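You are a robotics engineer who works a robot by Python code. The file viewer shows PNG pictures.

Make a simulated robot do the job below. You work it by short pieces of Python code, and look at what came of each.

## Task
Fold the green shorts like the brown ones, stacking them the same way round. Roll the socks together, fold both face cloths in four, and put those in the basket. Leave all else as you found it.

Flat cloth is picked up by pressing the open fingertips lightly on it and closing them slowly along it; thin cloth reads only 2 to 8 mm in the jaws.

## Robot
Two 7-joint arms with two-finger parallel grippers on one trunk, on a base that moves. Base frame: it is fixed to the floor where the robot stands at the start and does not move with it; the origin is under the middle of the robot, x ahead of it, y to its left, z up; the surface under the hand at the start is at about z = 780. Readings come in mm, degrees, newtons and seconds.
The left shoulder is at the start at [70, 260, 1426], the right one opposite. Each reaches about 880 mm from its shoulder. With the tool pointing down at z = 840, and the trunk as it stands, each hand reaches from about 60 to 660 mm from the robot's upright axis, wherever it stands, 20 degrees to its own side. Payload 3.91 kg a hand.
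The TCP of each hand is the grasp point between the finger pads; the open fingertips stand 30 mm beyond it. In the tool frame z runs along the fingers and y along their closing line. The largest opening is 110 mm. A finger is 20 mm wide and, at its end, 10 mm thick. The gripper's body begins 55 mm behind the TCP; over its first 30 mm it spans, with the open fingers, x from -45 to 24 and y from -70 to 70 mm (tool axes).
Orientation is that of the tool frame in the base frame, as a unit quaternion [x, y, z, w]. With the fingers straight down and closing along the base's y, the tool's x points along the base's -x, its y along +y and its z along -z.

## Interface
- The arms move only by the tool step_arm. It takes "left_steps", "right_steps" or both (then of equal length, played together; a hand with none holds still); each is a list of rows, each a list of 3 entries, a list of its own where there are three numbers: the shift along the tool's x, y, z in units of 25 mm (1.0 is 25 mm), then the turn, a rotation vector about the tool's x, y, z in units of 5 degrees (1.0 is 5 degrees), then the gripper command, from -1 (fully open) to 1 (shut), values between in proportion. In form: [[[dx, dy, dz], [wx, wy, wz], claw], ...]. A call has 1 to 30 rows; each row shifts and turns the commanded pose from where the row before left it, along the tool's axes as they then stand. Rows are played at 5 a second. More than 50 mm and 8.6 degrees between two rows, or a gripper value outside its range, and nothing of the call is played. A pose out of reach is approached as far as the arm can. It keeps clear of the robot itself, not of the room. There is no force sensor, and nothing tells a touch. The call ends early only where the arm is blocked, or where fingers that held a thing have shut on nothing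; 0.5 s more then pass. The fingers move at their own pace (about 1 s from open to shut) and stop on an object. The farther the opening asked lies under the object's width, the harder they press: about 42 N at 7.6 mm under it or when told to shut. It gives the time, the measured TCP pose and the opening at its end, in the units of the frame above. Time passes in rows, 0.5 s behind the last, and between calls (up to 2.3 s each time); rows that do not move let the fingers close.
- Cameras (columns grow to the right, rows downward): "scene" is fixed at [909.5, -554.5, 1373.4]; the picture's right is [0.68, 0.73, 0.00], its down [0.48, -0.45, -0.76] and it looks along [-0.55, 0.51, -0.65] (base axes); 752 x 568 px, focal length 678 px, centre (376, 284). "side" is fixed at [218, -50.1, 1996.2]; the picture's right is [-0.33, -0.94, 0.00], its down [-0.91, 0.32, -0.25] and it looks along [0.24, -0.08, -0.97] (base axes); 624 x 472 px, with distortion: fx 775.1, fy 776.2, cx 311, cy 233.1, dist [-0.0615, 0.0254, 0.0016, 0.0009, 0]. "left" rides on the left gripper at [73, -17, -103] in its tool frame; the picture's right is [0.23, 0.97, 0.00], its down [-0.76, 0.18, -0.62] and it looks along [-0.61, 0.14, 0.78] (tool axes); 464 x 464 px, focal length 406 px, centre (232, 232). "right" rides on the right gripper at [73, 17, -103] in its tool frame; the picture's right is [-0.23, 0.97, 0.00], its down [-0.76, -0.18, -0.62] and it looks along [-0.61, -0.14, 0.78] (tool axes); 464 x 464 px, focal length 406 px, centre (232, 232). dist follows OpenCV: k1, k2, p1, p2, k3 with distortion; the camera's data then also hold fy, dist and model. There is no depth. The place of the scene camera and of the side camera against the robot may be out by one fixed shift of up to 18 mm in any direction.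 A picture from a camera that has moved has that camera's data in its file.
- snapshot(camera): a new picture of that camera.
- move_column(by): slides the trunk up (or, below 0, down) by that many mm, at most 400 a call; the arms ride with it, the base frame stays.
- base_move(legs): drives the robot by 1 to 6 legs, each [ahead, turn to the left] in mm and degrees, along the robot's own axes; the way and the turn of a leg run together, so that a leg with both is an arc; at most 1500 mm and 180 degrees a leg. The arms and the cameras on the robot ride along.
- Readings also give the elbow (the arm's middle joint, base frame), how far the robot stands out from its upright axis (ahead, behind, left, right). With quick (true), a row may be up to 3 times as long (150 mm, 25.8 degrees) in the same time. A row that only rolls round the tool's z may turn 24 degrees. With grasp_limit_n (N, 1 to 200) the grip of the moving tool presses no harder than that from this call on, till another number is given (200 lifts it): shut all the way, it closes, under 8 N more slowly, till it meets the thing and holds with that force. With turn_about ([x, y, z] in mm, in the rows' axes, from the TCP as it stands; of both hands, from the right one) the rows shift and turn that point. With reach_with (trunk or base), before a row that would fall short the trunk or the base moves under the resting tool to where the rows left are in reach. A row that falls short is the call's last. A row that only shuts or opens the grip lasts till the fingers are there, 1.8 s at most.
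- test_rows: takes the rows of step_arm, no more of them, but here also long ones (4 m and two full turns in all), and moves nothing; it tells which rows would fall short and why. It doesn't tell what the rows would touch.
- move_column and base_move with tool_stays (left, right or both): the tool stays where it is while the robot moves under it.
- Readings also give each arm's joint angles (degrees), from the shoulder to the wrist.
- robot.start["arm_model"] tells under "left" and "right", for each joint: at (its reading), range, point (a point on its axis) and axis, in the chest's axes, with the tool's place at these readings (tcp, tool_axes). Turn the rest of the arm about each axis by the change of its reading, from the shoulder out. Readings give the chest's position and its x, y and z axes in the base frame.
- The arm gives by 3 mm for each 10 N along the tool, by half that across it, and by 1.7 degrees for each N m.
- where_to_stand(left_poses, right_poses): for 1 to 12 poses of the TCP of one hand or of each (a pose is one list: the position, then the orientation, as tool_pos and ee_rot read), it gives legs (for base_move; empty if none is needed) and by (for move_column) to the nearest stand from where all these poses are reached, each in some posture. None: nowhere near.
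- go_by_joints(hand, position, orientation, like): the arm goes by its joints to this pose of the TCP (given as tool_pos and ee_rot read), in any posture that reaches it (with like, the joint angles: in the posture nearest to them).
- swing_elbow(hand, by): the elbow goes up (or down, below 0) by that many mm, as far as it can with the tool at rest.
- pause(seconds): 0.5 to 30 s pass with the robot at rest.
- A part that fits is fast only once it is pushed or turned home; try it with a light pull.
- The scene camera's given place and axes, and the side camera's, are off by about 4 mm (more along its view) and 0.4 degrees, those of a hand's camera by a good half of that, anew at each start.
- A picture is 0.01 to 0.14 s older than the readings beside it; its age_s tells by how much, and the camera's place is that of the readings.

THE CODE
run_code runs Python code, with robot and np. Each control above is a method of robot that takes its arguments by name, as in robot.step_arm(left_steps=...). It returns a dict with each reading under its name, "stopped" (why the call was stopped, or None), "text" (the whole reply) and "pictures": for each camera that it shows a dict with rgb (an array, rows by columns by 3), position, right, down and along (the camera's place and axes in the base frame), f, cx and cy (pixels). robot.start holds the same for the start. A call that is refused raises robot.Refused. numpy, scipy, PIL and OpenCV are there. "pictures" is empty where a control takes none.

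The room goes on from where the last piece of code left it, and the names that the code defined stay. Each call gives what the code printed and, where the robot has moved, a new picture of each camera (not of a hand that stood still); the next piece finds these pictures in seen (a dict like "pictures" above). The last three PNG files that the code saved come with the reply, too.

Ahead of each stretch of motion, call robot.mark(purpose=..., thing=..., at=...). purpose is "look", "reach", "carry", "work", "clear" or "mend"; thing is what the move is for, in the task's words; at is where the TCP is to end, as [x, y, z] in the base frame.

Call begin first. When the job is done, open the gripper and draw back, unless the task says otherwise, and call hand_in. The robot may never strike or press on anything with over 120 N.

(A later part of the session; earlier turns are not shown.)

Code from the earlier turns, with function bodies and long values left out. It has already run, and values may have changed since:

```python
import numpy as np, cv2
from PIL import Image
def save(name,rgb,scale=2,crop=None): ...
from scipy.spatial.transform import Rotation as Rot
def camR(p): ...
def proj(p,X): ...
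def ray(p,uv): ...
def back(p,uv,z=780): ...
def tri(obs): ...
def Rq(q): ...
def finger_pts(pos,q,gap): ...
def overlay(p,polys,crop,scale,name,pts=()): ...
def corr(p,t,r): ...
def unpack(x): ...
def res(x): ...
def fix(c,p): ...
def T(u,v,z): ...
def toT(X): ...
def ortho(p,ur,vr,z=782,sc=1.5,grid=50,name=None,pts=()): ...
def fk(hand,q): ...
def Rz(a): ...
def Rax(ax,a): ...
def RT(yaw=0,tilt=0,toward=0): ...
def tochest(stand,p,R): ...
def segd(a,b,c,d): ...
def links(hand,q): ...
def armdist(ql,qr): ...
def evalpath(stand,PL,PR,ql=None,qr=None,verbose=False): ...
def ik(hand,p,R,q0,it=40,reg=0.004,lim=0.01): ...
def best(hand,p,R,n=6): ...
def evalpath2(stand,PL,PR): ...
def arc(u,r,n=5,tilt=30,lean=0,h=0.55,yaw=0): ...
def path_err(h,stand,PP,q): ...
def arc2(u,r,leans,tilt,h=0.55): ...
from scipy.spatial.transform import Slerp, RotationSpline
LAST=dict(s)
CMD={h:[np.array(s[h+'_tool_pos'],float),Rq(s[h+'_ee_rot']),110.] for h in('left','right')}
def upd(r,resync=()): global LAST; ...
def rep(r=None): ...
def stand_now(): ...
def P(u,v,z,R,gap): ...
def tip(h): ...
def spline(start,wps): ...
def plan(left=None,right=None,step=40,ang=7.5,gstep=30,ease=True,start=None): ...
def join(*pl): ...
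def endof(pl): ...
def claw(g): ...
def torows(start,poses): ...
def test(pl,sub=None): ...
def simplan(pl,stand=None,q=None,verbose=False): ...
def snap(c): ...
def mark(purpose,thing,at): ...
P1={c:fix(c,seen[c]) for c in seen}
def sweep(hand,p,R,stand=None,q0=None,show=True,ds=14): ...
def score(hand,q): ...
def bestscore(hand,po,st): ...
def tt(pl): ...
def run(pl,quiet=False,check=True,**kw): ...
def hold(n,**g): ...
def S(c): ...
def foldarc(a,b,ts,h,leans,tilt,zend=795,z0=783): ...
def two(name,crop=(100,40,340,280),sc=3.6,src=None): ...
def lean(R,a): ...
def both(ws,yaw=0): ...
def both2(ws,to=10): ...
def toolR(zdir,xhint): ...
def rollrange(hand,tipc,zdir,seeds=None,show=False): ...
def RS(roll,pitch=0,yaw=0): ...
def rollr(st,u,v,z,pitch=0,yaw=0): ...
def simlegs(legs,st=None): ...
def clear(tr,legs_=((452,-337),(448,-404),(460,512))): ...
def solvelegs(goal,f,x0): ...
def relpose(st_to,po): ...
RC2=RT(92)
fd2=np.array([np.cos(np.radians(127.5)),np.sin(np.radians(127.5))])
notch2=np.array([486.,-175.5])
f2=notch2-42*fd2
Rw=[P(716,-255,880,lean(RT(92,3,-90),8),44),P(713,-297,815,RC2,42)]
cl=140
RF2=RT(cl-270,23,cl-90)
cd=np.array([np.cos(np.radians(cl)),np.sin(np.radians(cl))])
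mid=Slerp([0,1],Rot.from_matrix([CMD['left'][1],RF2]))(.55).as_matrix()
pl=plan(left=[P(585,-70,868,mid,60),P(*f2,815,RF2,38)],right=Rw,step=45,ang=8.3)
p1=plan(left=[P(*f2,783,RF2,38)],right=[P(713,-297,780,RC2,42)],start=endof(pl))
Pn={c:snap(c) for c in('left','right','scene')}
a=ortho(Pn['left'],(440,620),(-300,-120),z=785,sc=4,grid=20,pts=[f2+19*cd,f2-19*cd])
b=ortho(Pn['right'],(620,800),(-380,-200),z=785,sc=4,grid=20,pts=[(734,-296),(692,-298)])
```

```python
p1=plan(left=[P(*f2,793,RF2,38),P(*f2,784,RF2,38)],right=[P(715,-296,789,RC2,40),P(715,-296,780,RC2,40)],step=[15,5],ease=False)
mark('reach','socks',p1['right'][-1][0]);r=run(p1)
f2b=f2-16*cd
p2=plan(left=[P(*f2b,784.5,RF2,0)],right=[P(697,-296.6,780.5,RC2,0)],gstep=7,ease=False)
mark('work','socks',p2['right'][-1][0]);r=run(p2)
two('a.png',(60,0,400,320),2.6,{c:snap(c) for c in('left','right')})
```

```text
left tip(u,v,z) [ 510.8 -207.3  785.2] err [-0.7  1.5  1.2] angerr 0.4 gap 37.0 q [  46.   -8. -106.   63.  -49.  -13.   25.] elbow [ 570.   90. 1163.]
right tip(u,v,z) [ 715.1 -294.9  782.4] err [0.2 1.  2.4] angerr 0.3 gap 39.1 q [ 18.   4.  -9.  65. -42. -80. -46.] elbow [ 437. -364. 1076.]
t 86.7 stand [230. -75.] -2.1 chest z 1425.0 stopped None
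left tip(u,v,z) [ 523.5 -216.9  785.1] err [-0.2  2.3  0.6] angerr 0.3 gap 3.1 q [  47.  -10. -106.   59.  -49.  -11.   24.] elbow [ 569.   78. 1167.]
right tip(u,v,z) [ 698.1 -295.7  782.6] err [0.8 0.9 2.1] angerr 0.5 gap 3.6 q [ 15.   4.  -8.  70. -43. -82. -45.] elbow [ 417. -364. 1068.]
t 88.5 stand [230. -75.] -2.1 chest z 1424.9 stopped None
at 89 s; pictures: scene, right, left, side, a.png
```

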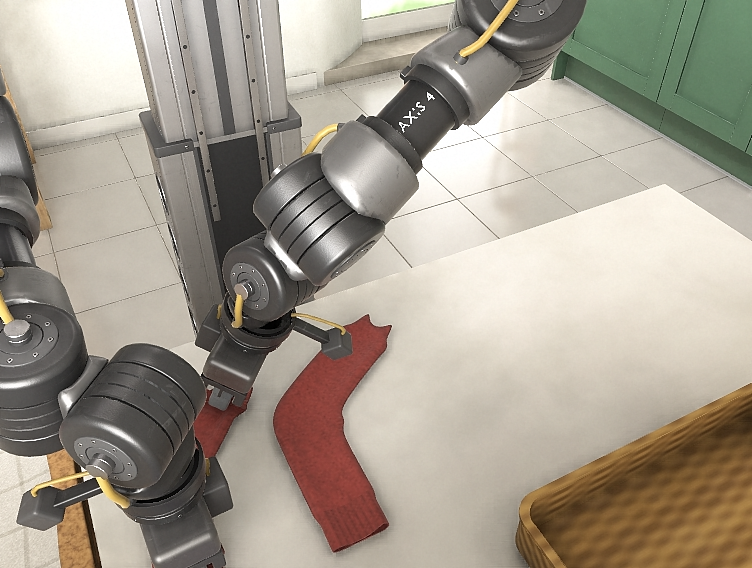

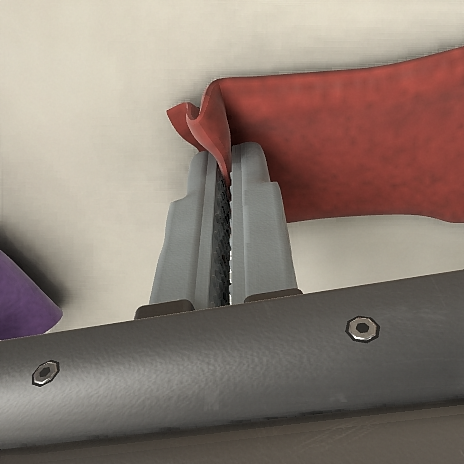

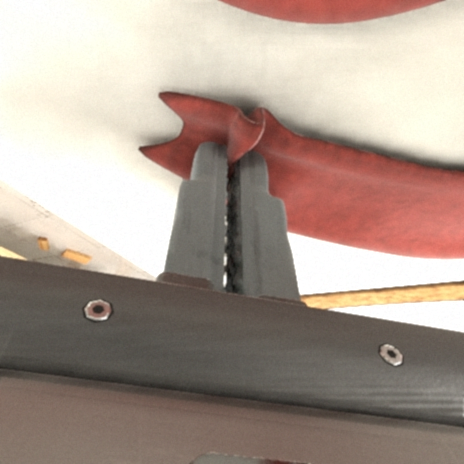

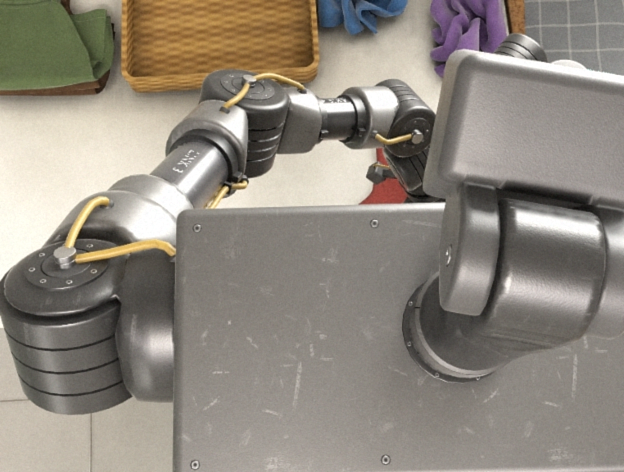

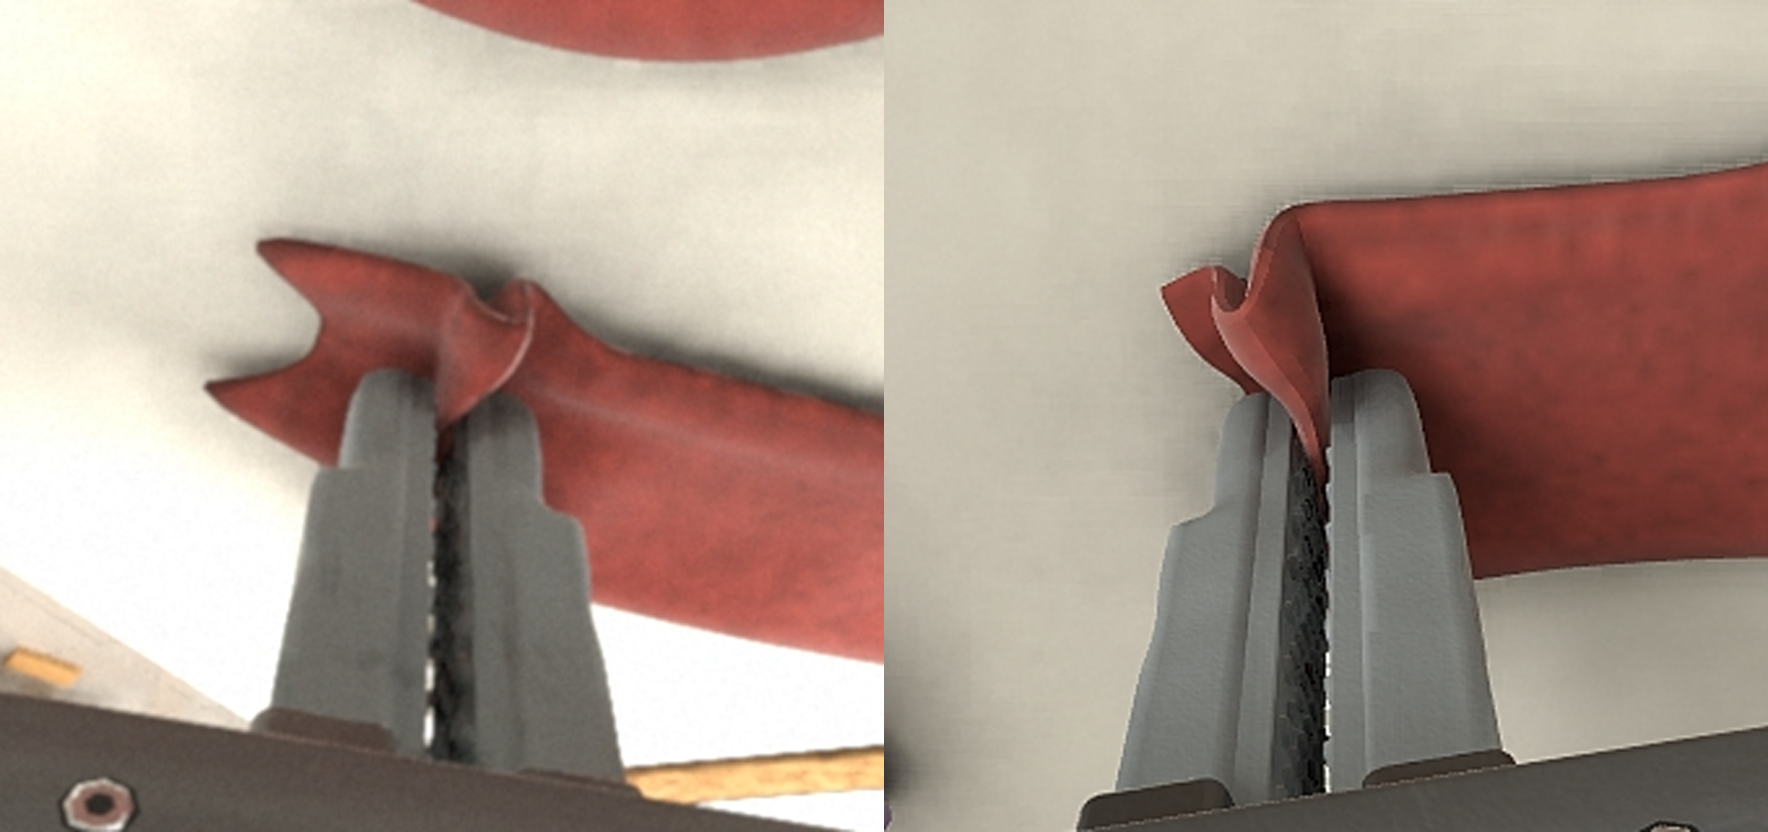

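```python
a0=np.array(f2b);a1=np.array([526,-61.]);b0=np.array([697,-296.6]);b1=np.array([693,-150.])
def st_(w,z,zl=0): return P(*(a0+(a1-a0)*w),z+2,Rz(-3.7*w)@RF2,0),P(*(b0+(b1-b0)*w),z,Rz(-3.7*w)@RC2,0)
ws=[st_(.08,825),st_(.4,852),st_(.72,835),st_(.95,802),st_(1,790)]
pl=plan(left=[w[0] for w in ws],right=[w[1] for w in ws],step=[25,25,22,18,10])
mark('carry','socks',pl['right'][-1][0]);r=run(pl)
Pn={c:snap(c) for c in('left','right','scene')}
ortho(Pn['scene'],(440,780),(-260,40),z=787,sc=3,grid=20,name='a.png');two('b.png',(0,0,464,320),2,Pn)
```

```text
left tip(u,v,z) [526.1 -59.2 791.4] err [ 0.1  1.9 -0.6] angerr 0.3 gap 2.9 q [  49.   14. -105.   84.  -49.  -15.   19.] elbow [ 589.  234. 1171.]
right tip(u,v,z) [ 692.8 -149.4  789.9] err [-0.1  0.7 -0.1] angerr 0.2 gap 3.6 q [ 20.  -4. -26.  64. -35. -82. -30.] elbow [ 444. -302. 1079.]
t 91.5 stand [230. -75.] -2.1 chest z 1424.4 stopped None
at 92 s; pictures: scene, right, left, side, a.png, b.png
```

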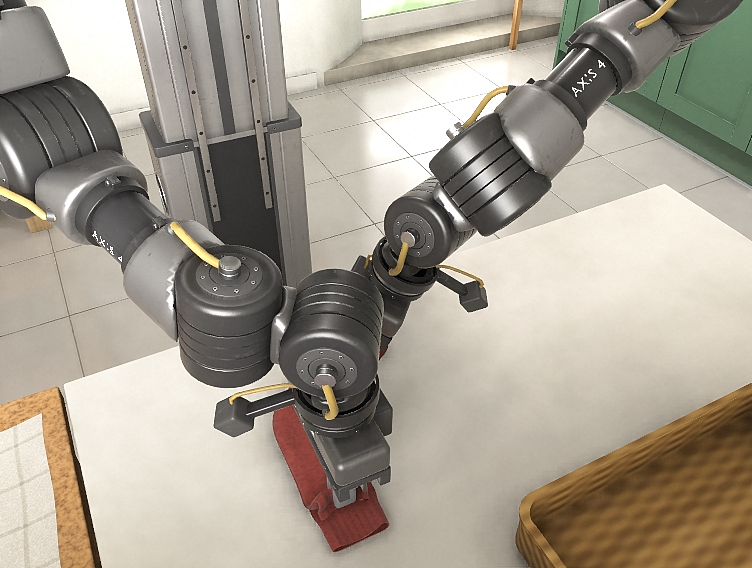

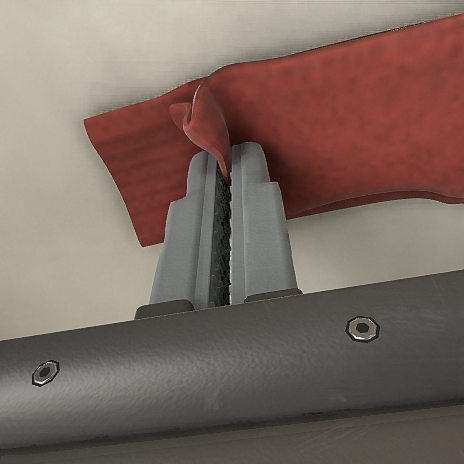

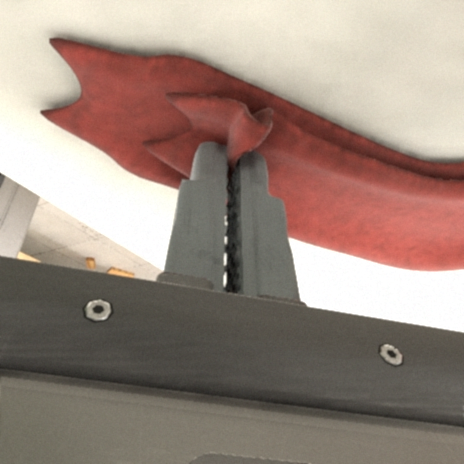

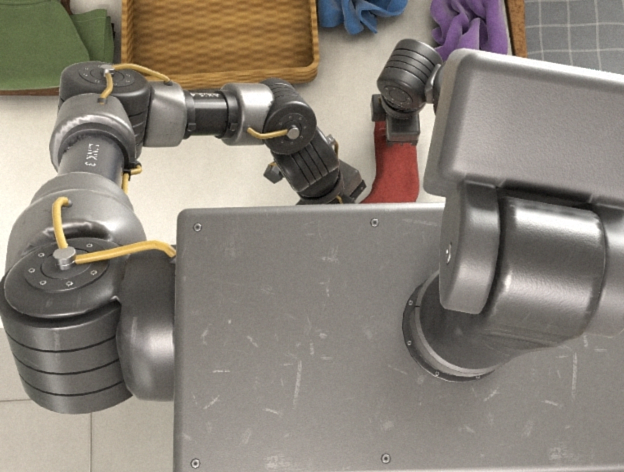

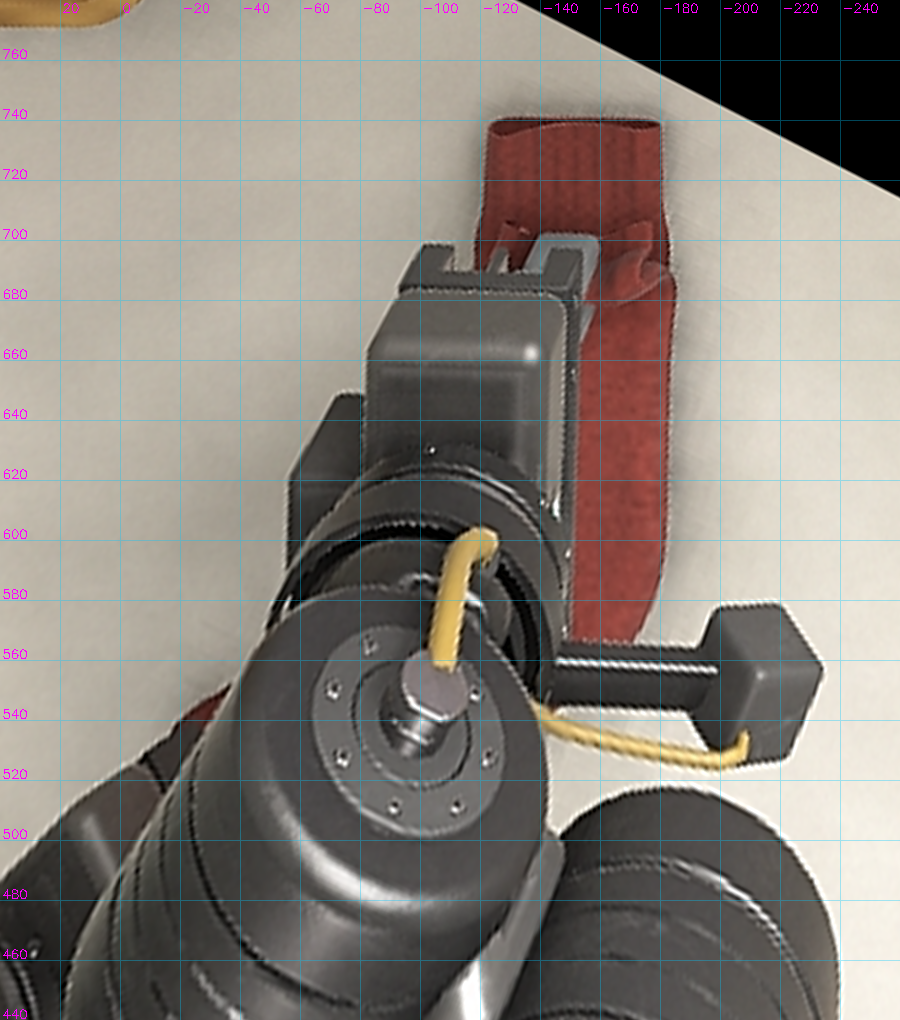

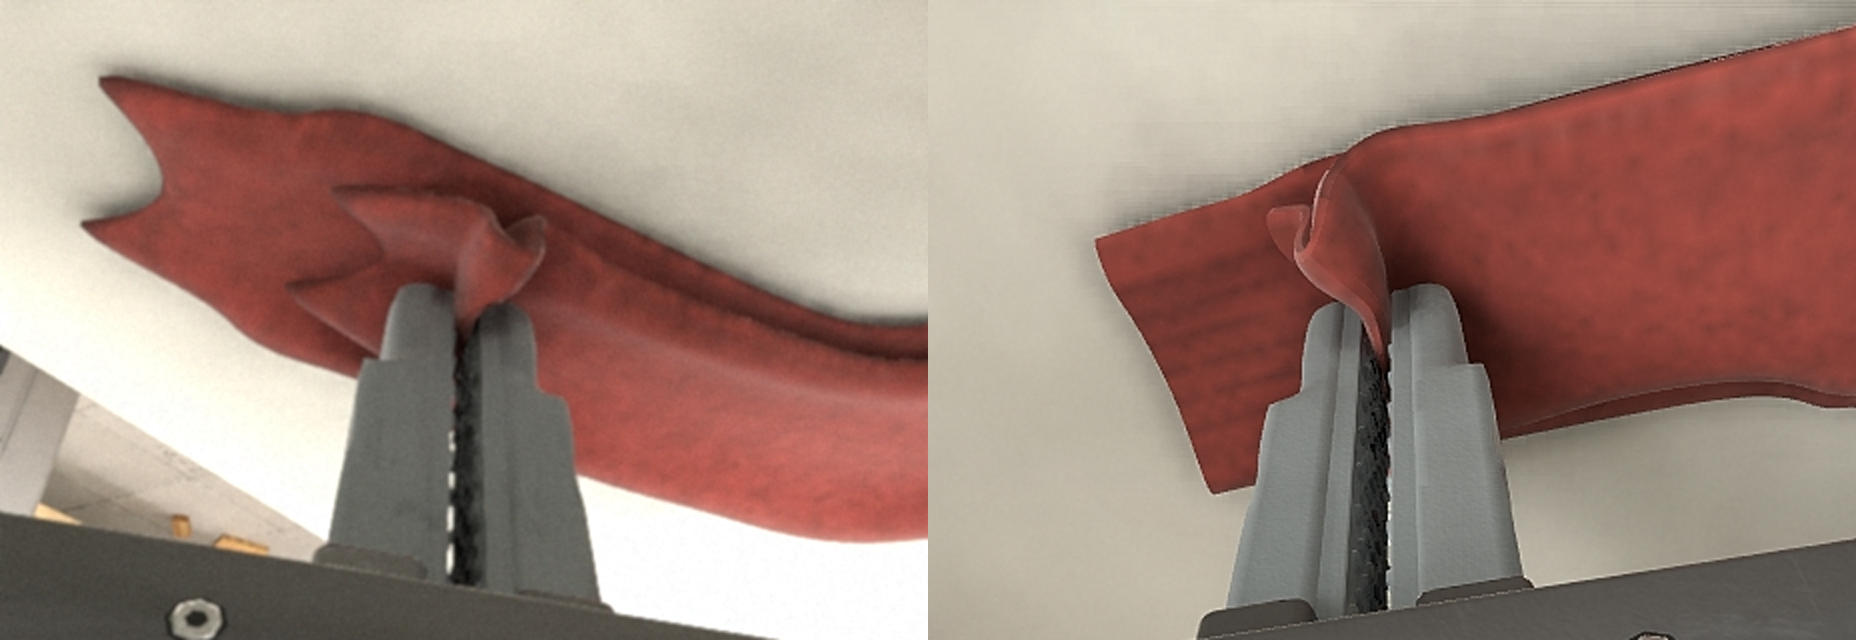

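```python
RF1=Rz(-3.7)@RF2;RC1=Rz(-3.7)@RC2;cd1=np.array([np.cos(np.radians(cl-3.7)),np.sin(np.radians(cl-3.7))])
pl=plan(left=[P(*(a1+2*cd1),788.5,RF1,8),P(*(a1+17*cd1),788,RF1,38)],right=[P(695,-150,786,RC1,8),P(711,-150.5,785.5,RC1,40)],gstep=8,step=5,ease=False)
mark('clear','socks',pl['right'][-1][0]);r=run(pl)
Pn={c:snap(c) for c in('left','right','scene')}
two('b.png',(0,0,464,320),2,Pn)
```

```text
left tip(u,v,z) [513.7 -47.1 788.1] err [-0.   2.3  0.1] angerr 0.3 gap 37.9 q [  48.   16. -106.   86.  -48.  -17.   19.] elbow [ 583.  247. 1168.]
right tip(u,v,z) [ 709.8 -149.7  785.3] err [-1.1  0.8 -0.2] angerr 0.2 gap 39.6 q [ 23.  -5. -27.  58. -34. -79. -31.] elbow [ 463. -300. 1088.]
t 93.0 stand [230. -75.] -2.1 chest z 1424.4 stopped None
at 93 s; pictures: scene, right, left, side, b.png
```

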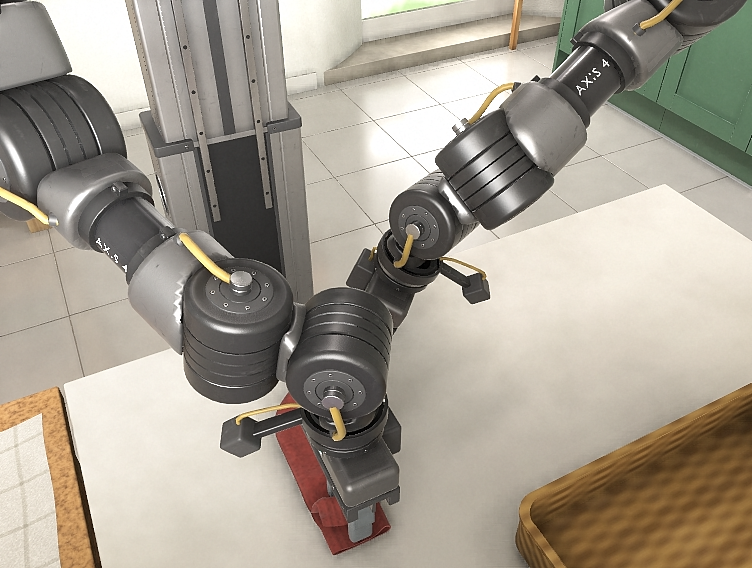

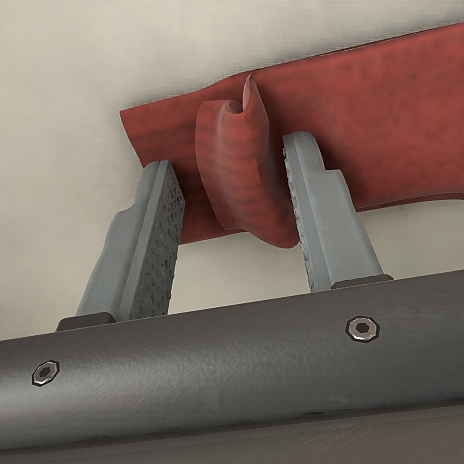

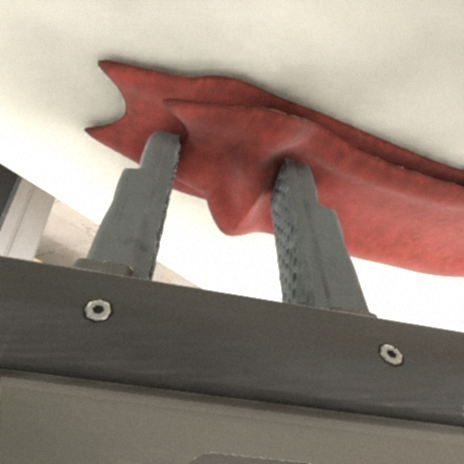

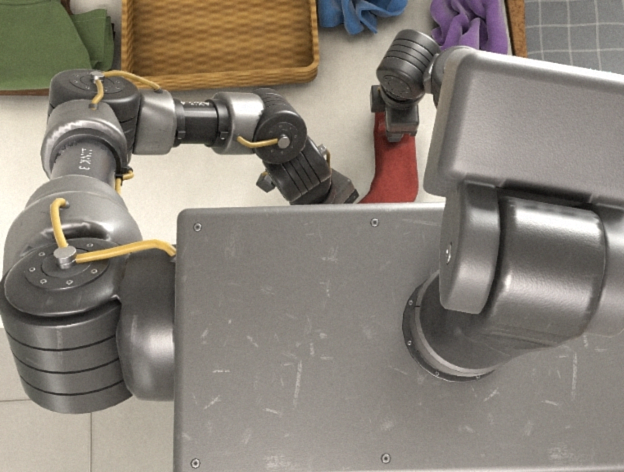

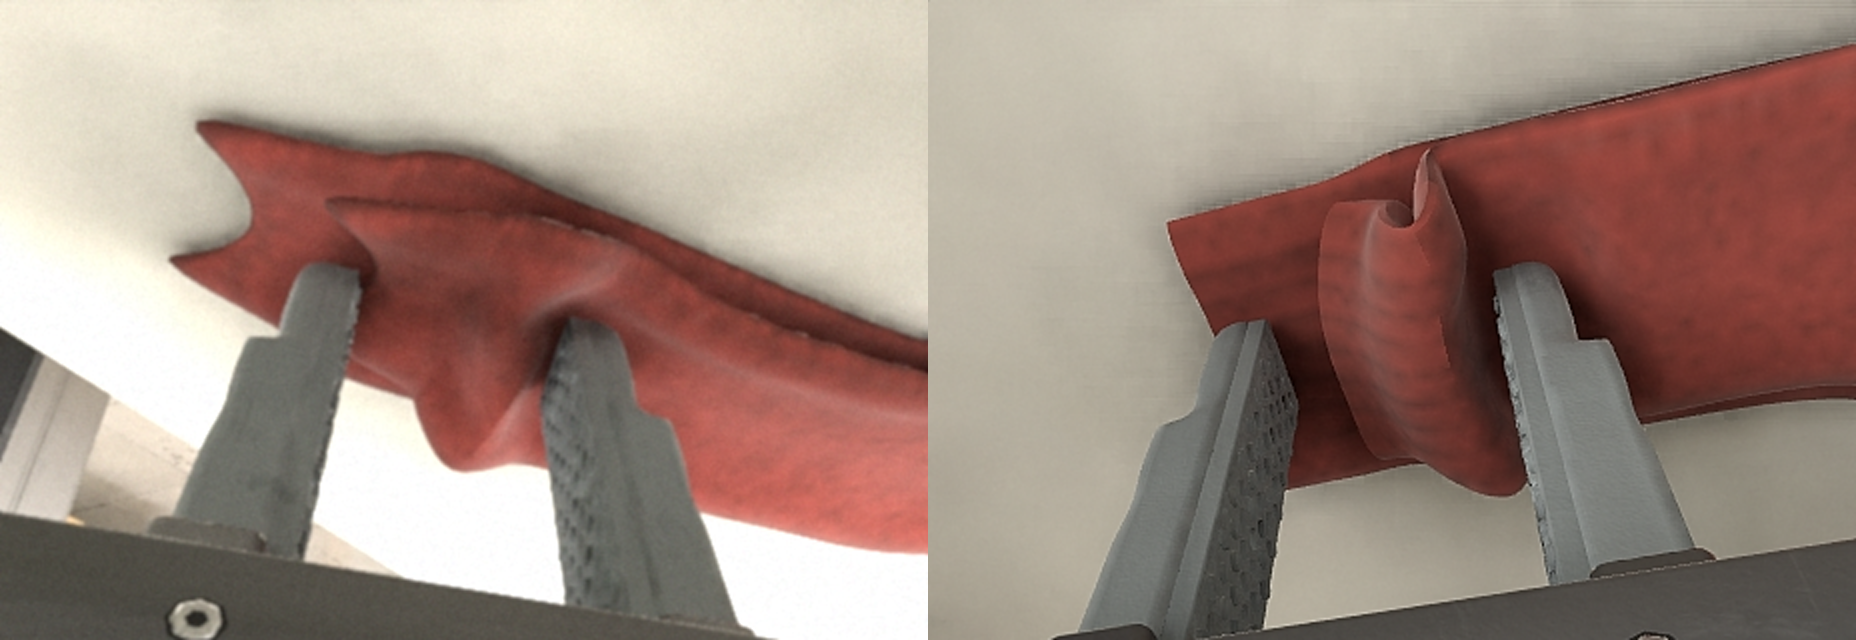

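```python
Lup=P(530,-10,850,RT(cl-270,32,60),50)
p1=plan(left=[P(*(a1+20*cd1),805,RF1,42)],right=[P(710,-150.5,781,RC1,40)],step=9,ease=False)
p2=plan(left=[Lup],right=[P(694,-150.5,781.5,RC1,0)],gstep=7,ease=False,start=endof(p1))
mark('work','socks',p2['right'][-1][0]);r=run(join(p1,p2))
save('a.png',snap('right')['rgb'],3,(60,0,400,320))
for le in[(10,25,35,35),(15,35,45,45),(20,45,55,55)]:
    pl=plan(right=[P(680,-155,870,lean(RC1,le[0]),0),P(675,-165,980,lean(RC1,le[1]),0),P(685,-175,1100,lean(RC1,le[2]),0),P(690,-180,1190,lean(RC1,le[3]),0)],step=35);print(le,tt(pl),simplan(pl)[2]['right'].round())
```

```text
left tip(u,v,z) [530.   -8.3 849.7] err [-0.   1.8 -0.3] angerr 0.2 gap 49.0 q [  50.   30. -102.  100.  -43.  -11.   17.] elbow [ 574.  338. 1201.]
right tip(u,v,z) [ 694.6 -149.3  783.9] err [0.7 1.1 2.4] angerr 0.2 gap 7.7 q [ 20.  -4. -27.  62. -34. -80. -30.] elbow [ 448. -303. 1081.]
t 95.6 stand [230. -75.] -2.1 chest z 1425.1 stopped None
(10, 25, 35, 35) every row is in reach [  89.   15. -131.  142.   82. -113.  -34.]
(15, 35, 45, 45) every row is in reach [  10.  -21.   -9.  141.  -53. -113.  -45.]
(20, 45, 55, 55) right hand would fall short: row 11, 13 (row 11: the arm would meet the robot's body; short by 35.0 mm and 0.0 degrees; the last pose is in reach with the trunk moved by -200.0 mm; with reach_with the robot looks for a place from which the rows are in reach) [  14.   -7.  -23.  142.  -53. -113.  -25.]
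at 96 s; pictures: scene, right, left, side, a.png
```

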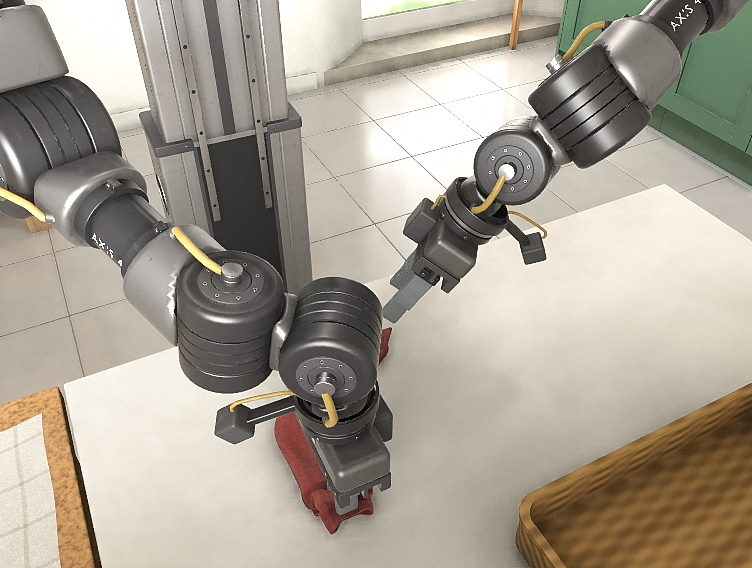

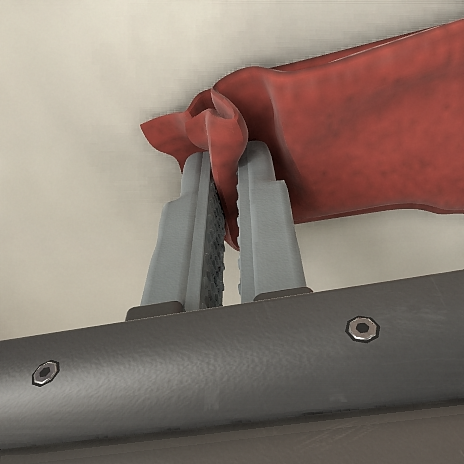

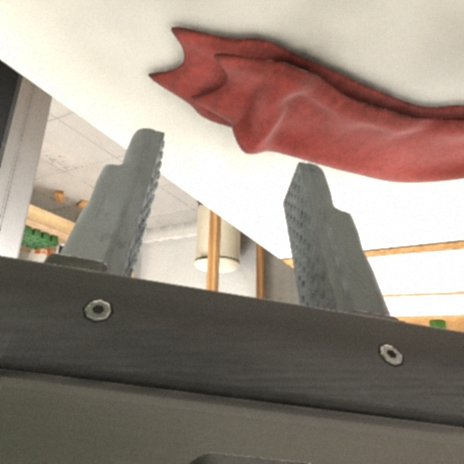

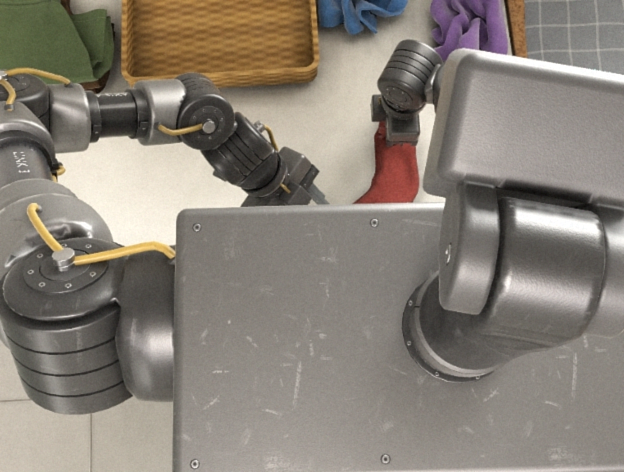

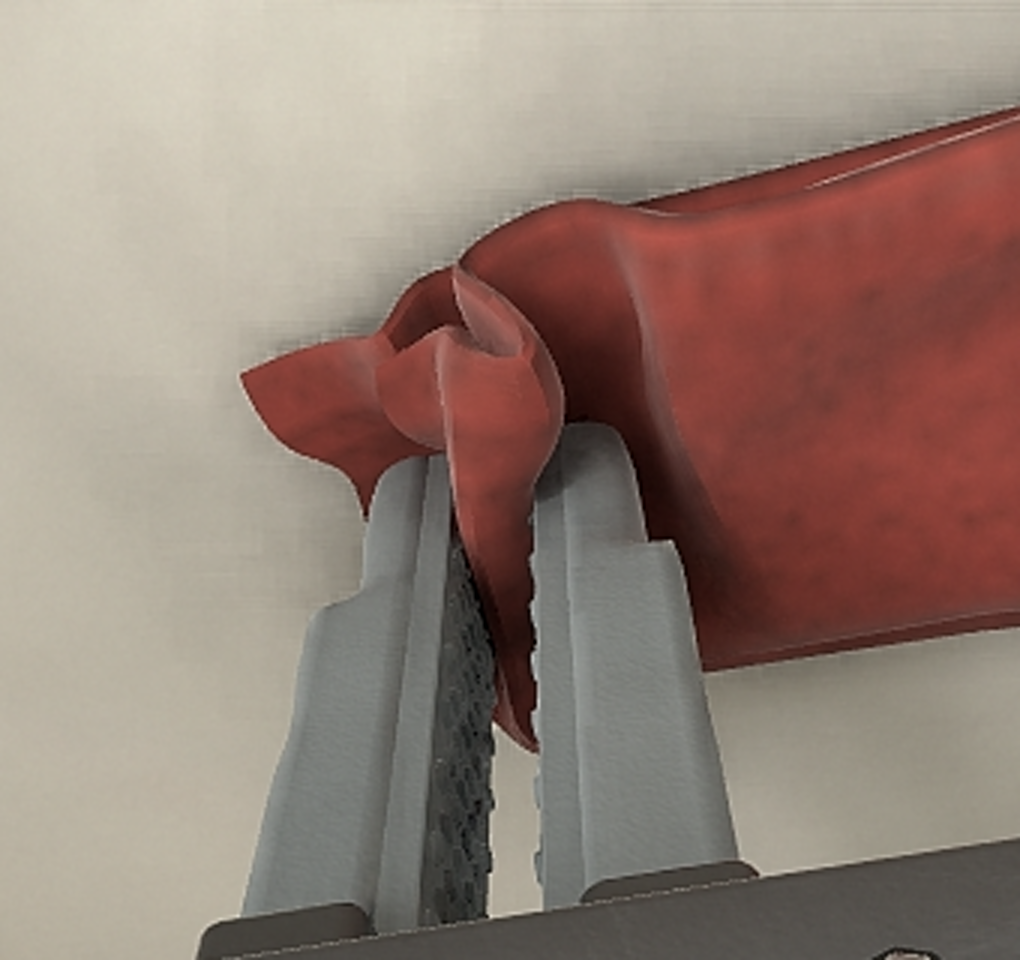

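```python
Rw=[P(680,-155,870,lean(RC1,10),0),P(680,-165,980,lean(RC1,25),0),P(695,-175,1100,lean(RC1,35),0),P(705,-180,1190,lean(RC1,35),0)]
Lw=[P(555,20,885,RT(cl-270,42,66),60),P(585,40,915,RT(cl-265,52,74),70),P(615,50,935,RT(cl-260,60,82),80),P(640,55,945,RT(cl-255,68,88),90)]
pl=plan(left=Lw,right=Rw,step=32);print(tt(pl))
mark('carry','socks',pl['right'][-1][0]);r=run(pl)
```

```text
right hand would fall short: row 10, 12, 13, 14 (row 10: the arm would meet the robot's body; short by 31.0 mm and 3.0 degrees; another posture of the arm reaches the last pose; with reach_with the robot looks for a place from which the rows are in reach)
Traceback (most recent call last):
  File "code64", line 5, in <module>
    mark('carry','socks',pl['right'][-1][0]);r=run(pl)
                                               ~~~^^^^
  File "code22", line 6, in run
    if 'every row is in reach' not in t or 'fall short' in t: raise RuntimeError('not run: '+t)
                                                              ^^^^^^^^^^^^^^^^^^^^^^^^^^^^^^^^^
RuntimeError: not run: right hand would fall short: row 10, 12, 13, 14 (row 10: the arm would meet the robot's body; short by 31.0 mm and 3.0 degrees; another posture of the arm reaches the last pose; with reach_with the robot looks for a place from which the rows are in reach)
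at 96 s; pictures: scene, side
```

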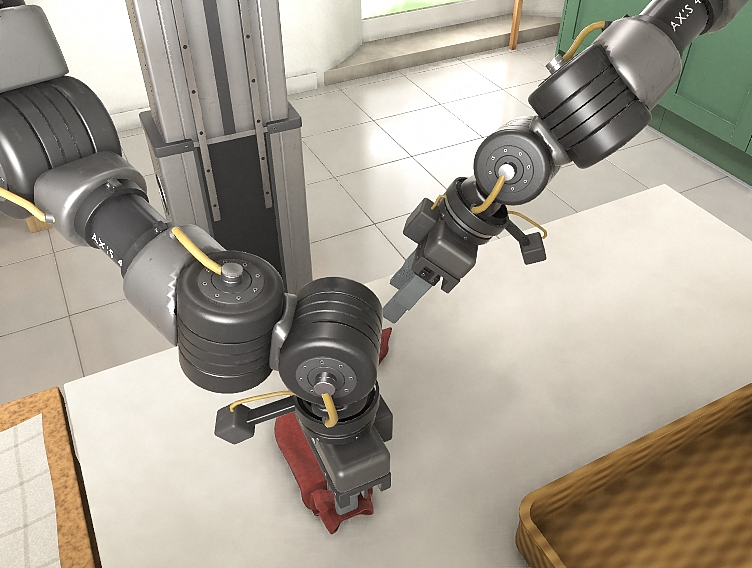

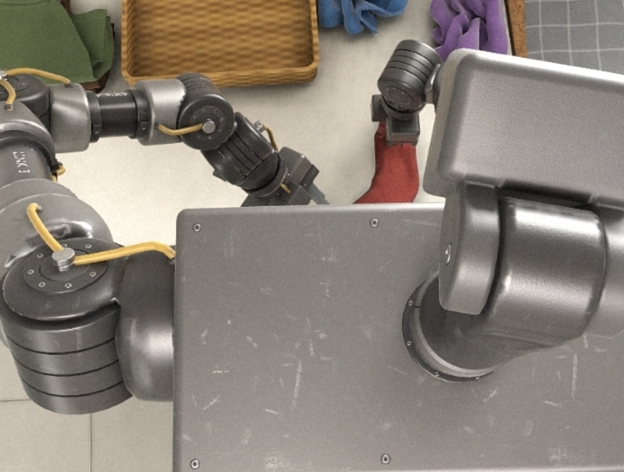

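```python
for nm,po in[('now',CMD['right']),('900',P(680,-160,900,lean(RC1,10),0)),('1050',P(690,-170,1050,lean(RC1,20),0)),('1190',P(705,-180,1190,lean(RC1,20),0)),('end',P(745,-130,975,lean(RC1,0),0))]:
    print(nm);sweep('right',po[0],po[1],q0=None if nm!='now' else LAST['right_joint angles'],ds=28)
```

```text
now
   [  68   -8 -143   61  -37    1   80] elbow [ 406 -188 -160] margin 3
   [  63   -3 -126   58  -48   -7   67] elbow [ 396 -216 -188] margin 20
   [  56    1 -107   55  -56  -18   54] elbow [ 379 -234 -218] margin 23
   [ 49   2 -88  52 -62 -31  41] elbow [ 358 -245 -247] margin 22
   [ 42   3 -70  51 -64 -45  28] elbow [ 332 -249 -275] margin 19
   [ 35   2 -52  52 -62 -58  14] elbow [ 302 -246 -300] margin 21
   [ 28   0 -38  55 -55 -70  -2] elbow [ 269 -238 -322] margin 22
   [ 22  -3 -29  60 -42 -77 -21] elbow [ 237 -226 -339] margin 20
   [ 18  -5 -26  63 -24 -81 -40] elbow [ 213 -213 -348] margin 17
   [ 16  -7 -26  65  -4 -82 -59] elbow [ 198 -199 -352] margin 15
   [ 15 -10 -26  64  16 -82 -78] elbow [ 192 -181 -351] margin 12
   [ 15 -14 -24  61  35 -79 -98] elbow [ 193 -156 -344] margin 9
   [  17  -19  -17   57   50  -74 -117] elbow [ 200 -126 -330] margin 3
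900
   [  25    4  -65   90   82 -105 -107] elbow [ 240 -256 -339] margin 1
   [  19    3  -57   94   61 -101  -95] elbow [ 211 -257 -352] margin 13
   [ 15   3 -48  96  39 -99 -81] elbow [ 187 -256 -361] margin 15
   [ 12   1 -40  98  17 -98 -67] elbow [ 170 -249 -366] margin 16
   [ 10  -1 -31  98  -6 -98 -53] elbow [ 159 -237 -368] margin 16
   [  9  -4 -23  97 -28 -99 -40] elbow [ 156 -219 -367] margin 16
   [   9   -8  -14   95  -51 -100  -26] elbow [ 161 -198 -363] margin 14
   [  11  -13   -6   91  -73 -103  -12] elbow [ 171 -172 -355] margin 9
   [  12  -16   -1   89  -82 -105   -6] elbow [ 177 -158 -349] margin 1
1050
   [ 112  -11 -145  119  -37  -22  117] elbow [ 421 -173  114] margin 1
   [ 107   -4 -137  119  -48  -24  115] elbow [ 436 -211   87] margin 10
   [  97    4 -121  118  -66  -27  111] elbow [ 448 -262   28] margin 17
   [  86    9 -106  117  -82  -30  109] elbow [ 447 -290  -33] margin 1
1190
   [ 137   -8 -145  125  -27   -5  116] elbow [ 344 -190  253] margin 1
   [ 128    1 -131  125  -45   -6  114] elbow [ 380 -246  219] margin 15
   [ 118    8 -116  125  -64   -8  112] elbow [ 411 -288  164] margin 19
   [ 106   12 -100  124  -82   -9  111] elbow [ 433 -310  100] margin 1
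end
   [  27   -9  -33   85   20 -113  -75] elbow [ 262 -185 -319] margin 1
   [  26  -10  -28   85    9 -113  -69] elbow [ 255 -177 -321] margin 2
   [  24  -14  -18   85  -13 -113  -56] elbow [ 246 -157 -320] margin 2
   [  24  -16  -15   85  -20 -113  -52] elbow [ 245 -150 -319] margin 1
at 96 s; pictures: none, as the robot has not moved
```

```python
mark('carry','socks',CMD['right'][0])
r=robot.swing_elbow(hand='right',by=165);upd(r);rep(r)
Rw=[P(682,-155,870,lean(RC1,3),0),P(690,-165,980,lean(RC1,5),0),P(705,-175,1100,lean(RC1,8),0),P(715,-180,1190,lean(RC1,10),0)]
pl=plan(left=Lw,right=Rw,step=32);print(tt(pl),simplan(pl))
```

```text
left tip(u,v,z) [530.1  -8.3 849.3] err [ 0.1  1.7 -0.7] angerr 0.2 gap 49.0 q [  50.   30. -102.  100.  -43.  -11.   17.] elbow [ 574.  338. 1200.]
right tip(u,v,z) [ 694.5 -149.1  783.9] err [0.5 1.4 2.4] angerr 0.1 gap 7.7 q [  63.   -2. -124.   58.  -49.   -8.   66.] elbow [ 619. -308. 1235.]
t 98.2 stand [230. -75.] -2.1 chest z 1424.3 stopped None
every row is in reach (0, 234, {'left': array([ 34.81435582,  48.67638506, -75.33491358,  90.32178971,
       -28.71918297,  29.23074162,   2.95734216]), 'right': array([ 116.65504837,   10.54268071, -115.66728915,  114.6648883 ,
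        -62.62872724,    5.83736815,  101.46903386])})
at 98 s; pictures: scene, side
```

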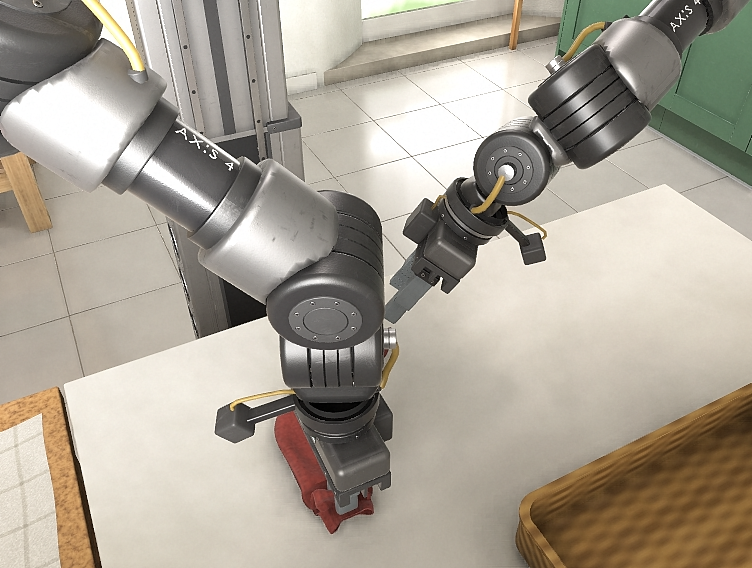

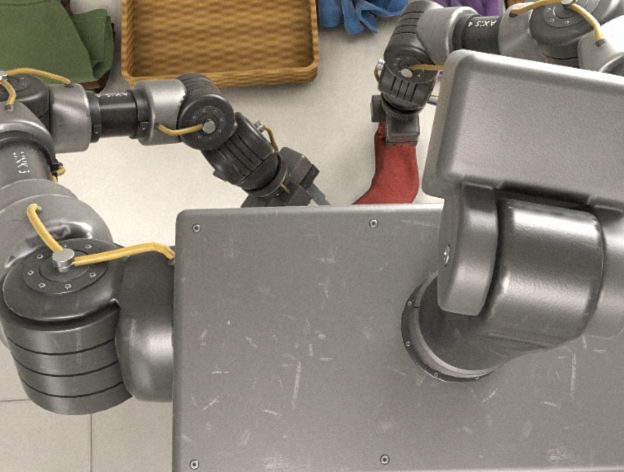

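```python
mark('carry','socks',pl['right'][-1][0]);r=run(pl)
```

```text
left tip(u,v,z) [640.5  56.7 944.3] err [ 0.5  1.7 -0.7] angerr 0.1 gap 91.0 q [ 42.  50. -88.  91. -18.  31.   8.] elbow [ 499.  444. 1225.]
right tip(u,v,z) [ 715.1 -179.  1190.2] err [0.2 0.9 0.3] angerr 0.3 gap 7.4 q [ 112.   12. -108.  114.  -70.    4.  100.] elbow [ 641. -402. 1555.]
t 102.0 stand [230. -75.] -2.1 chest z 1424.8 stopped None
at 102 s; pictures: scene, right, left, side
```

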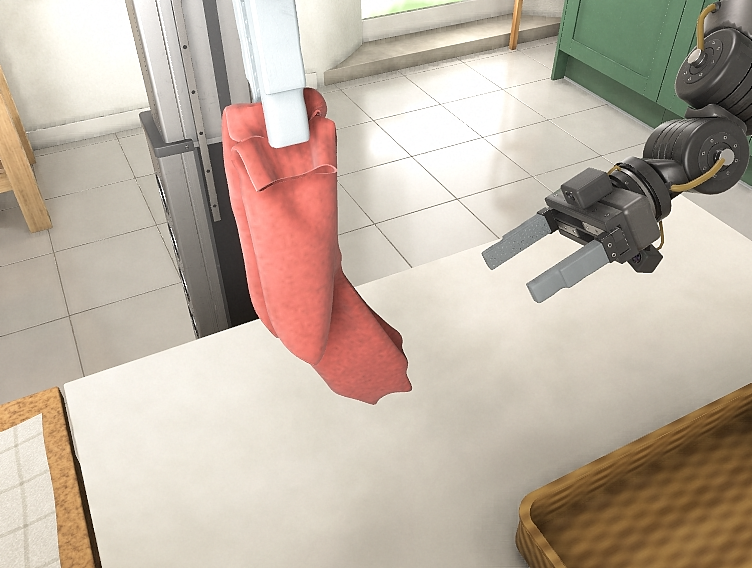

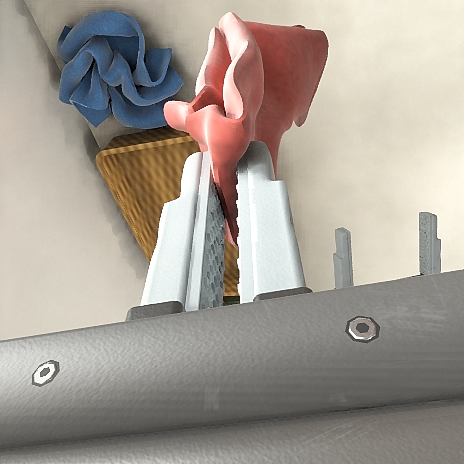

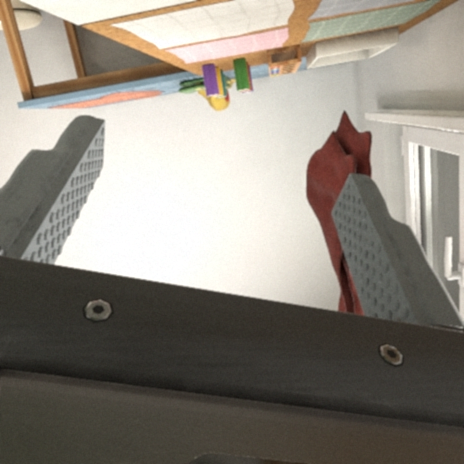

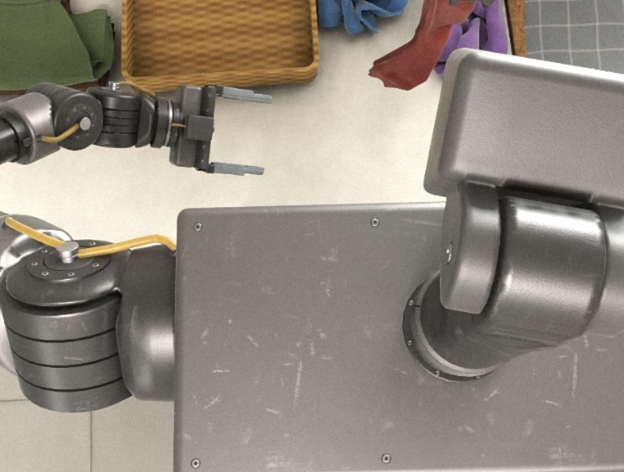

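```python
PH={c:S(c) for c in('left','right','scene','side')}
save('a.png',PH['left']['rgb'][::-1,::-1],4,(0,330,464,464))
ortho(PH['left'],(300,1150),(-1700,-250),z=779,sc=1.1,grid=100,name='b.png')
a=cv2.resize(PH['right']['rgb'][0:150,40:200],None,fx=5,fy=5,interpolation=cv2.INTER_CUBIC)
b=cv2.resize(P1['side']['rgb'][0:125,410:624],None,fx=6,fy=6,interpolation=cv2.INTER_CUBIC)[:,:1000]
Image.fromarray(np.hstack([a,b])).save('c.png')
```

```text
at 102 s; pictures: a.png, b.png, c.png
```

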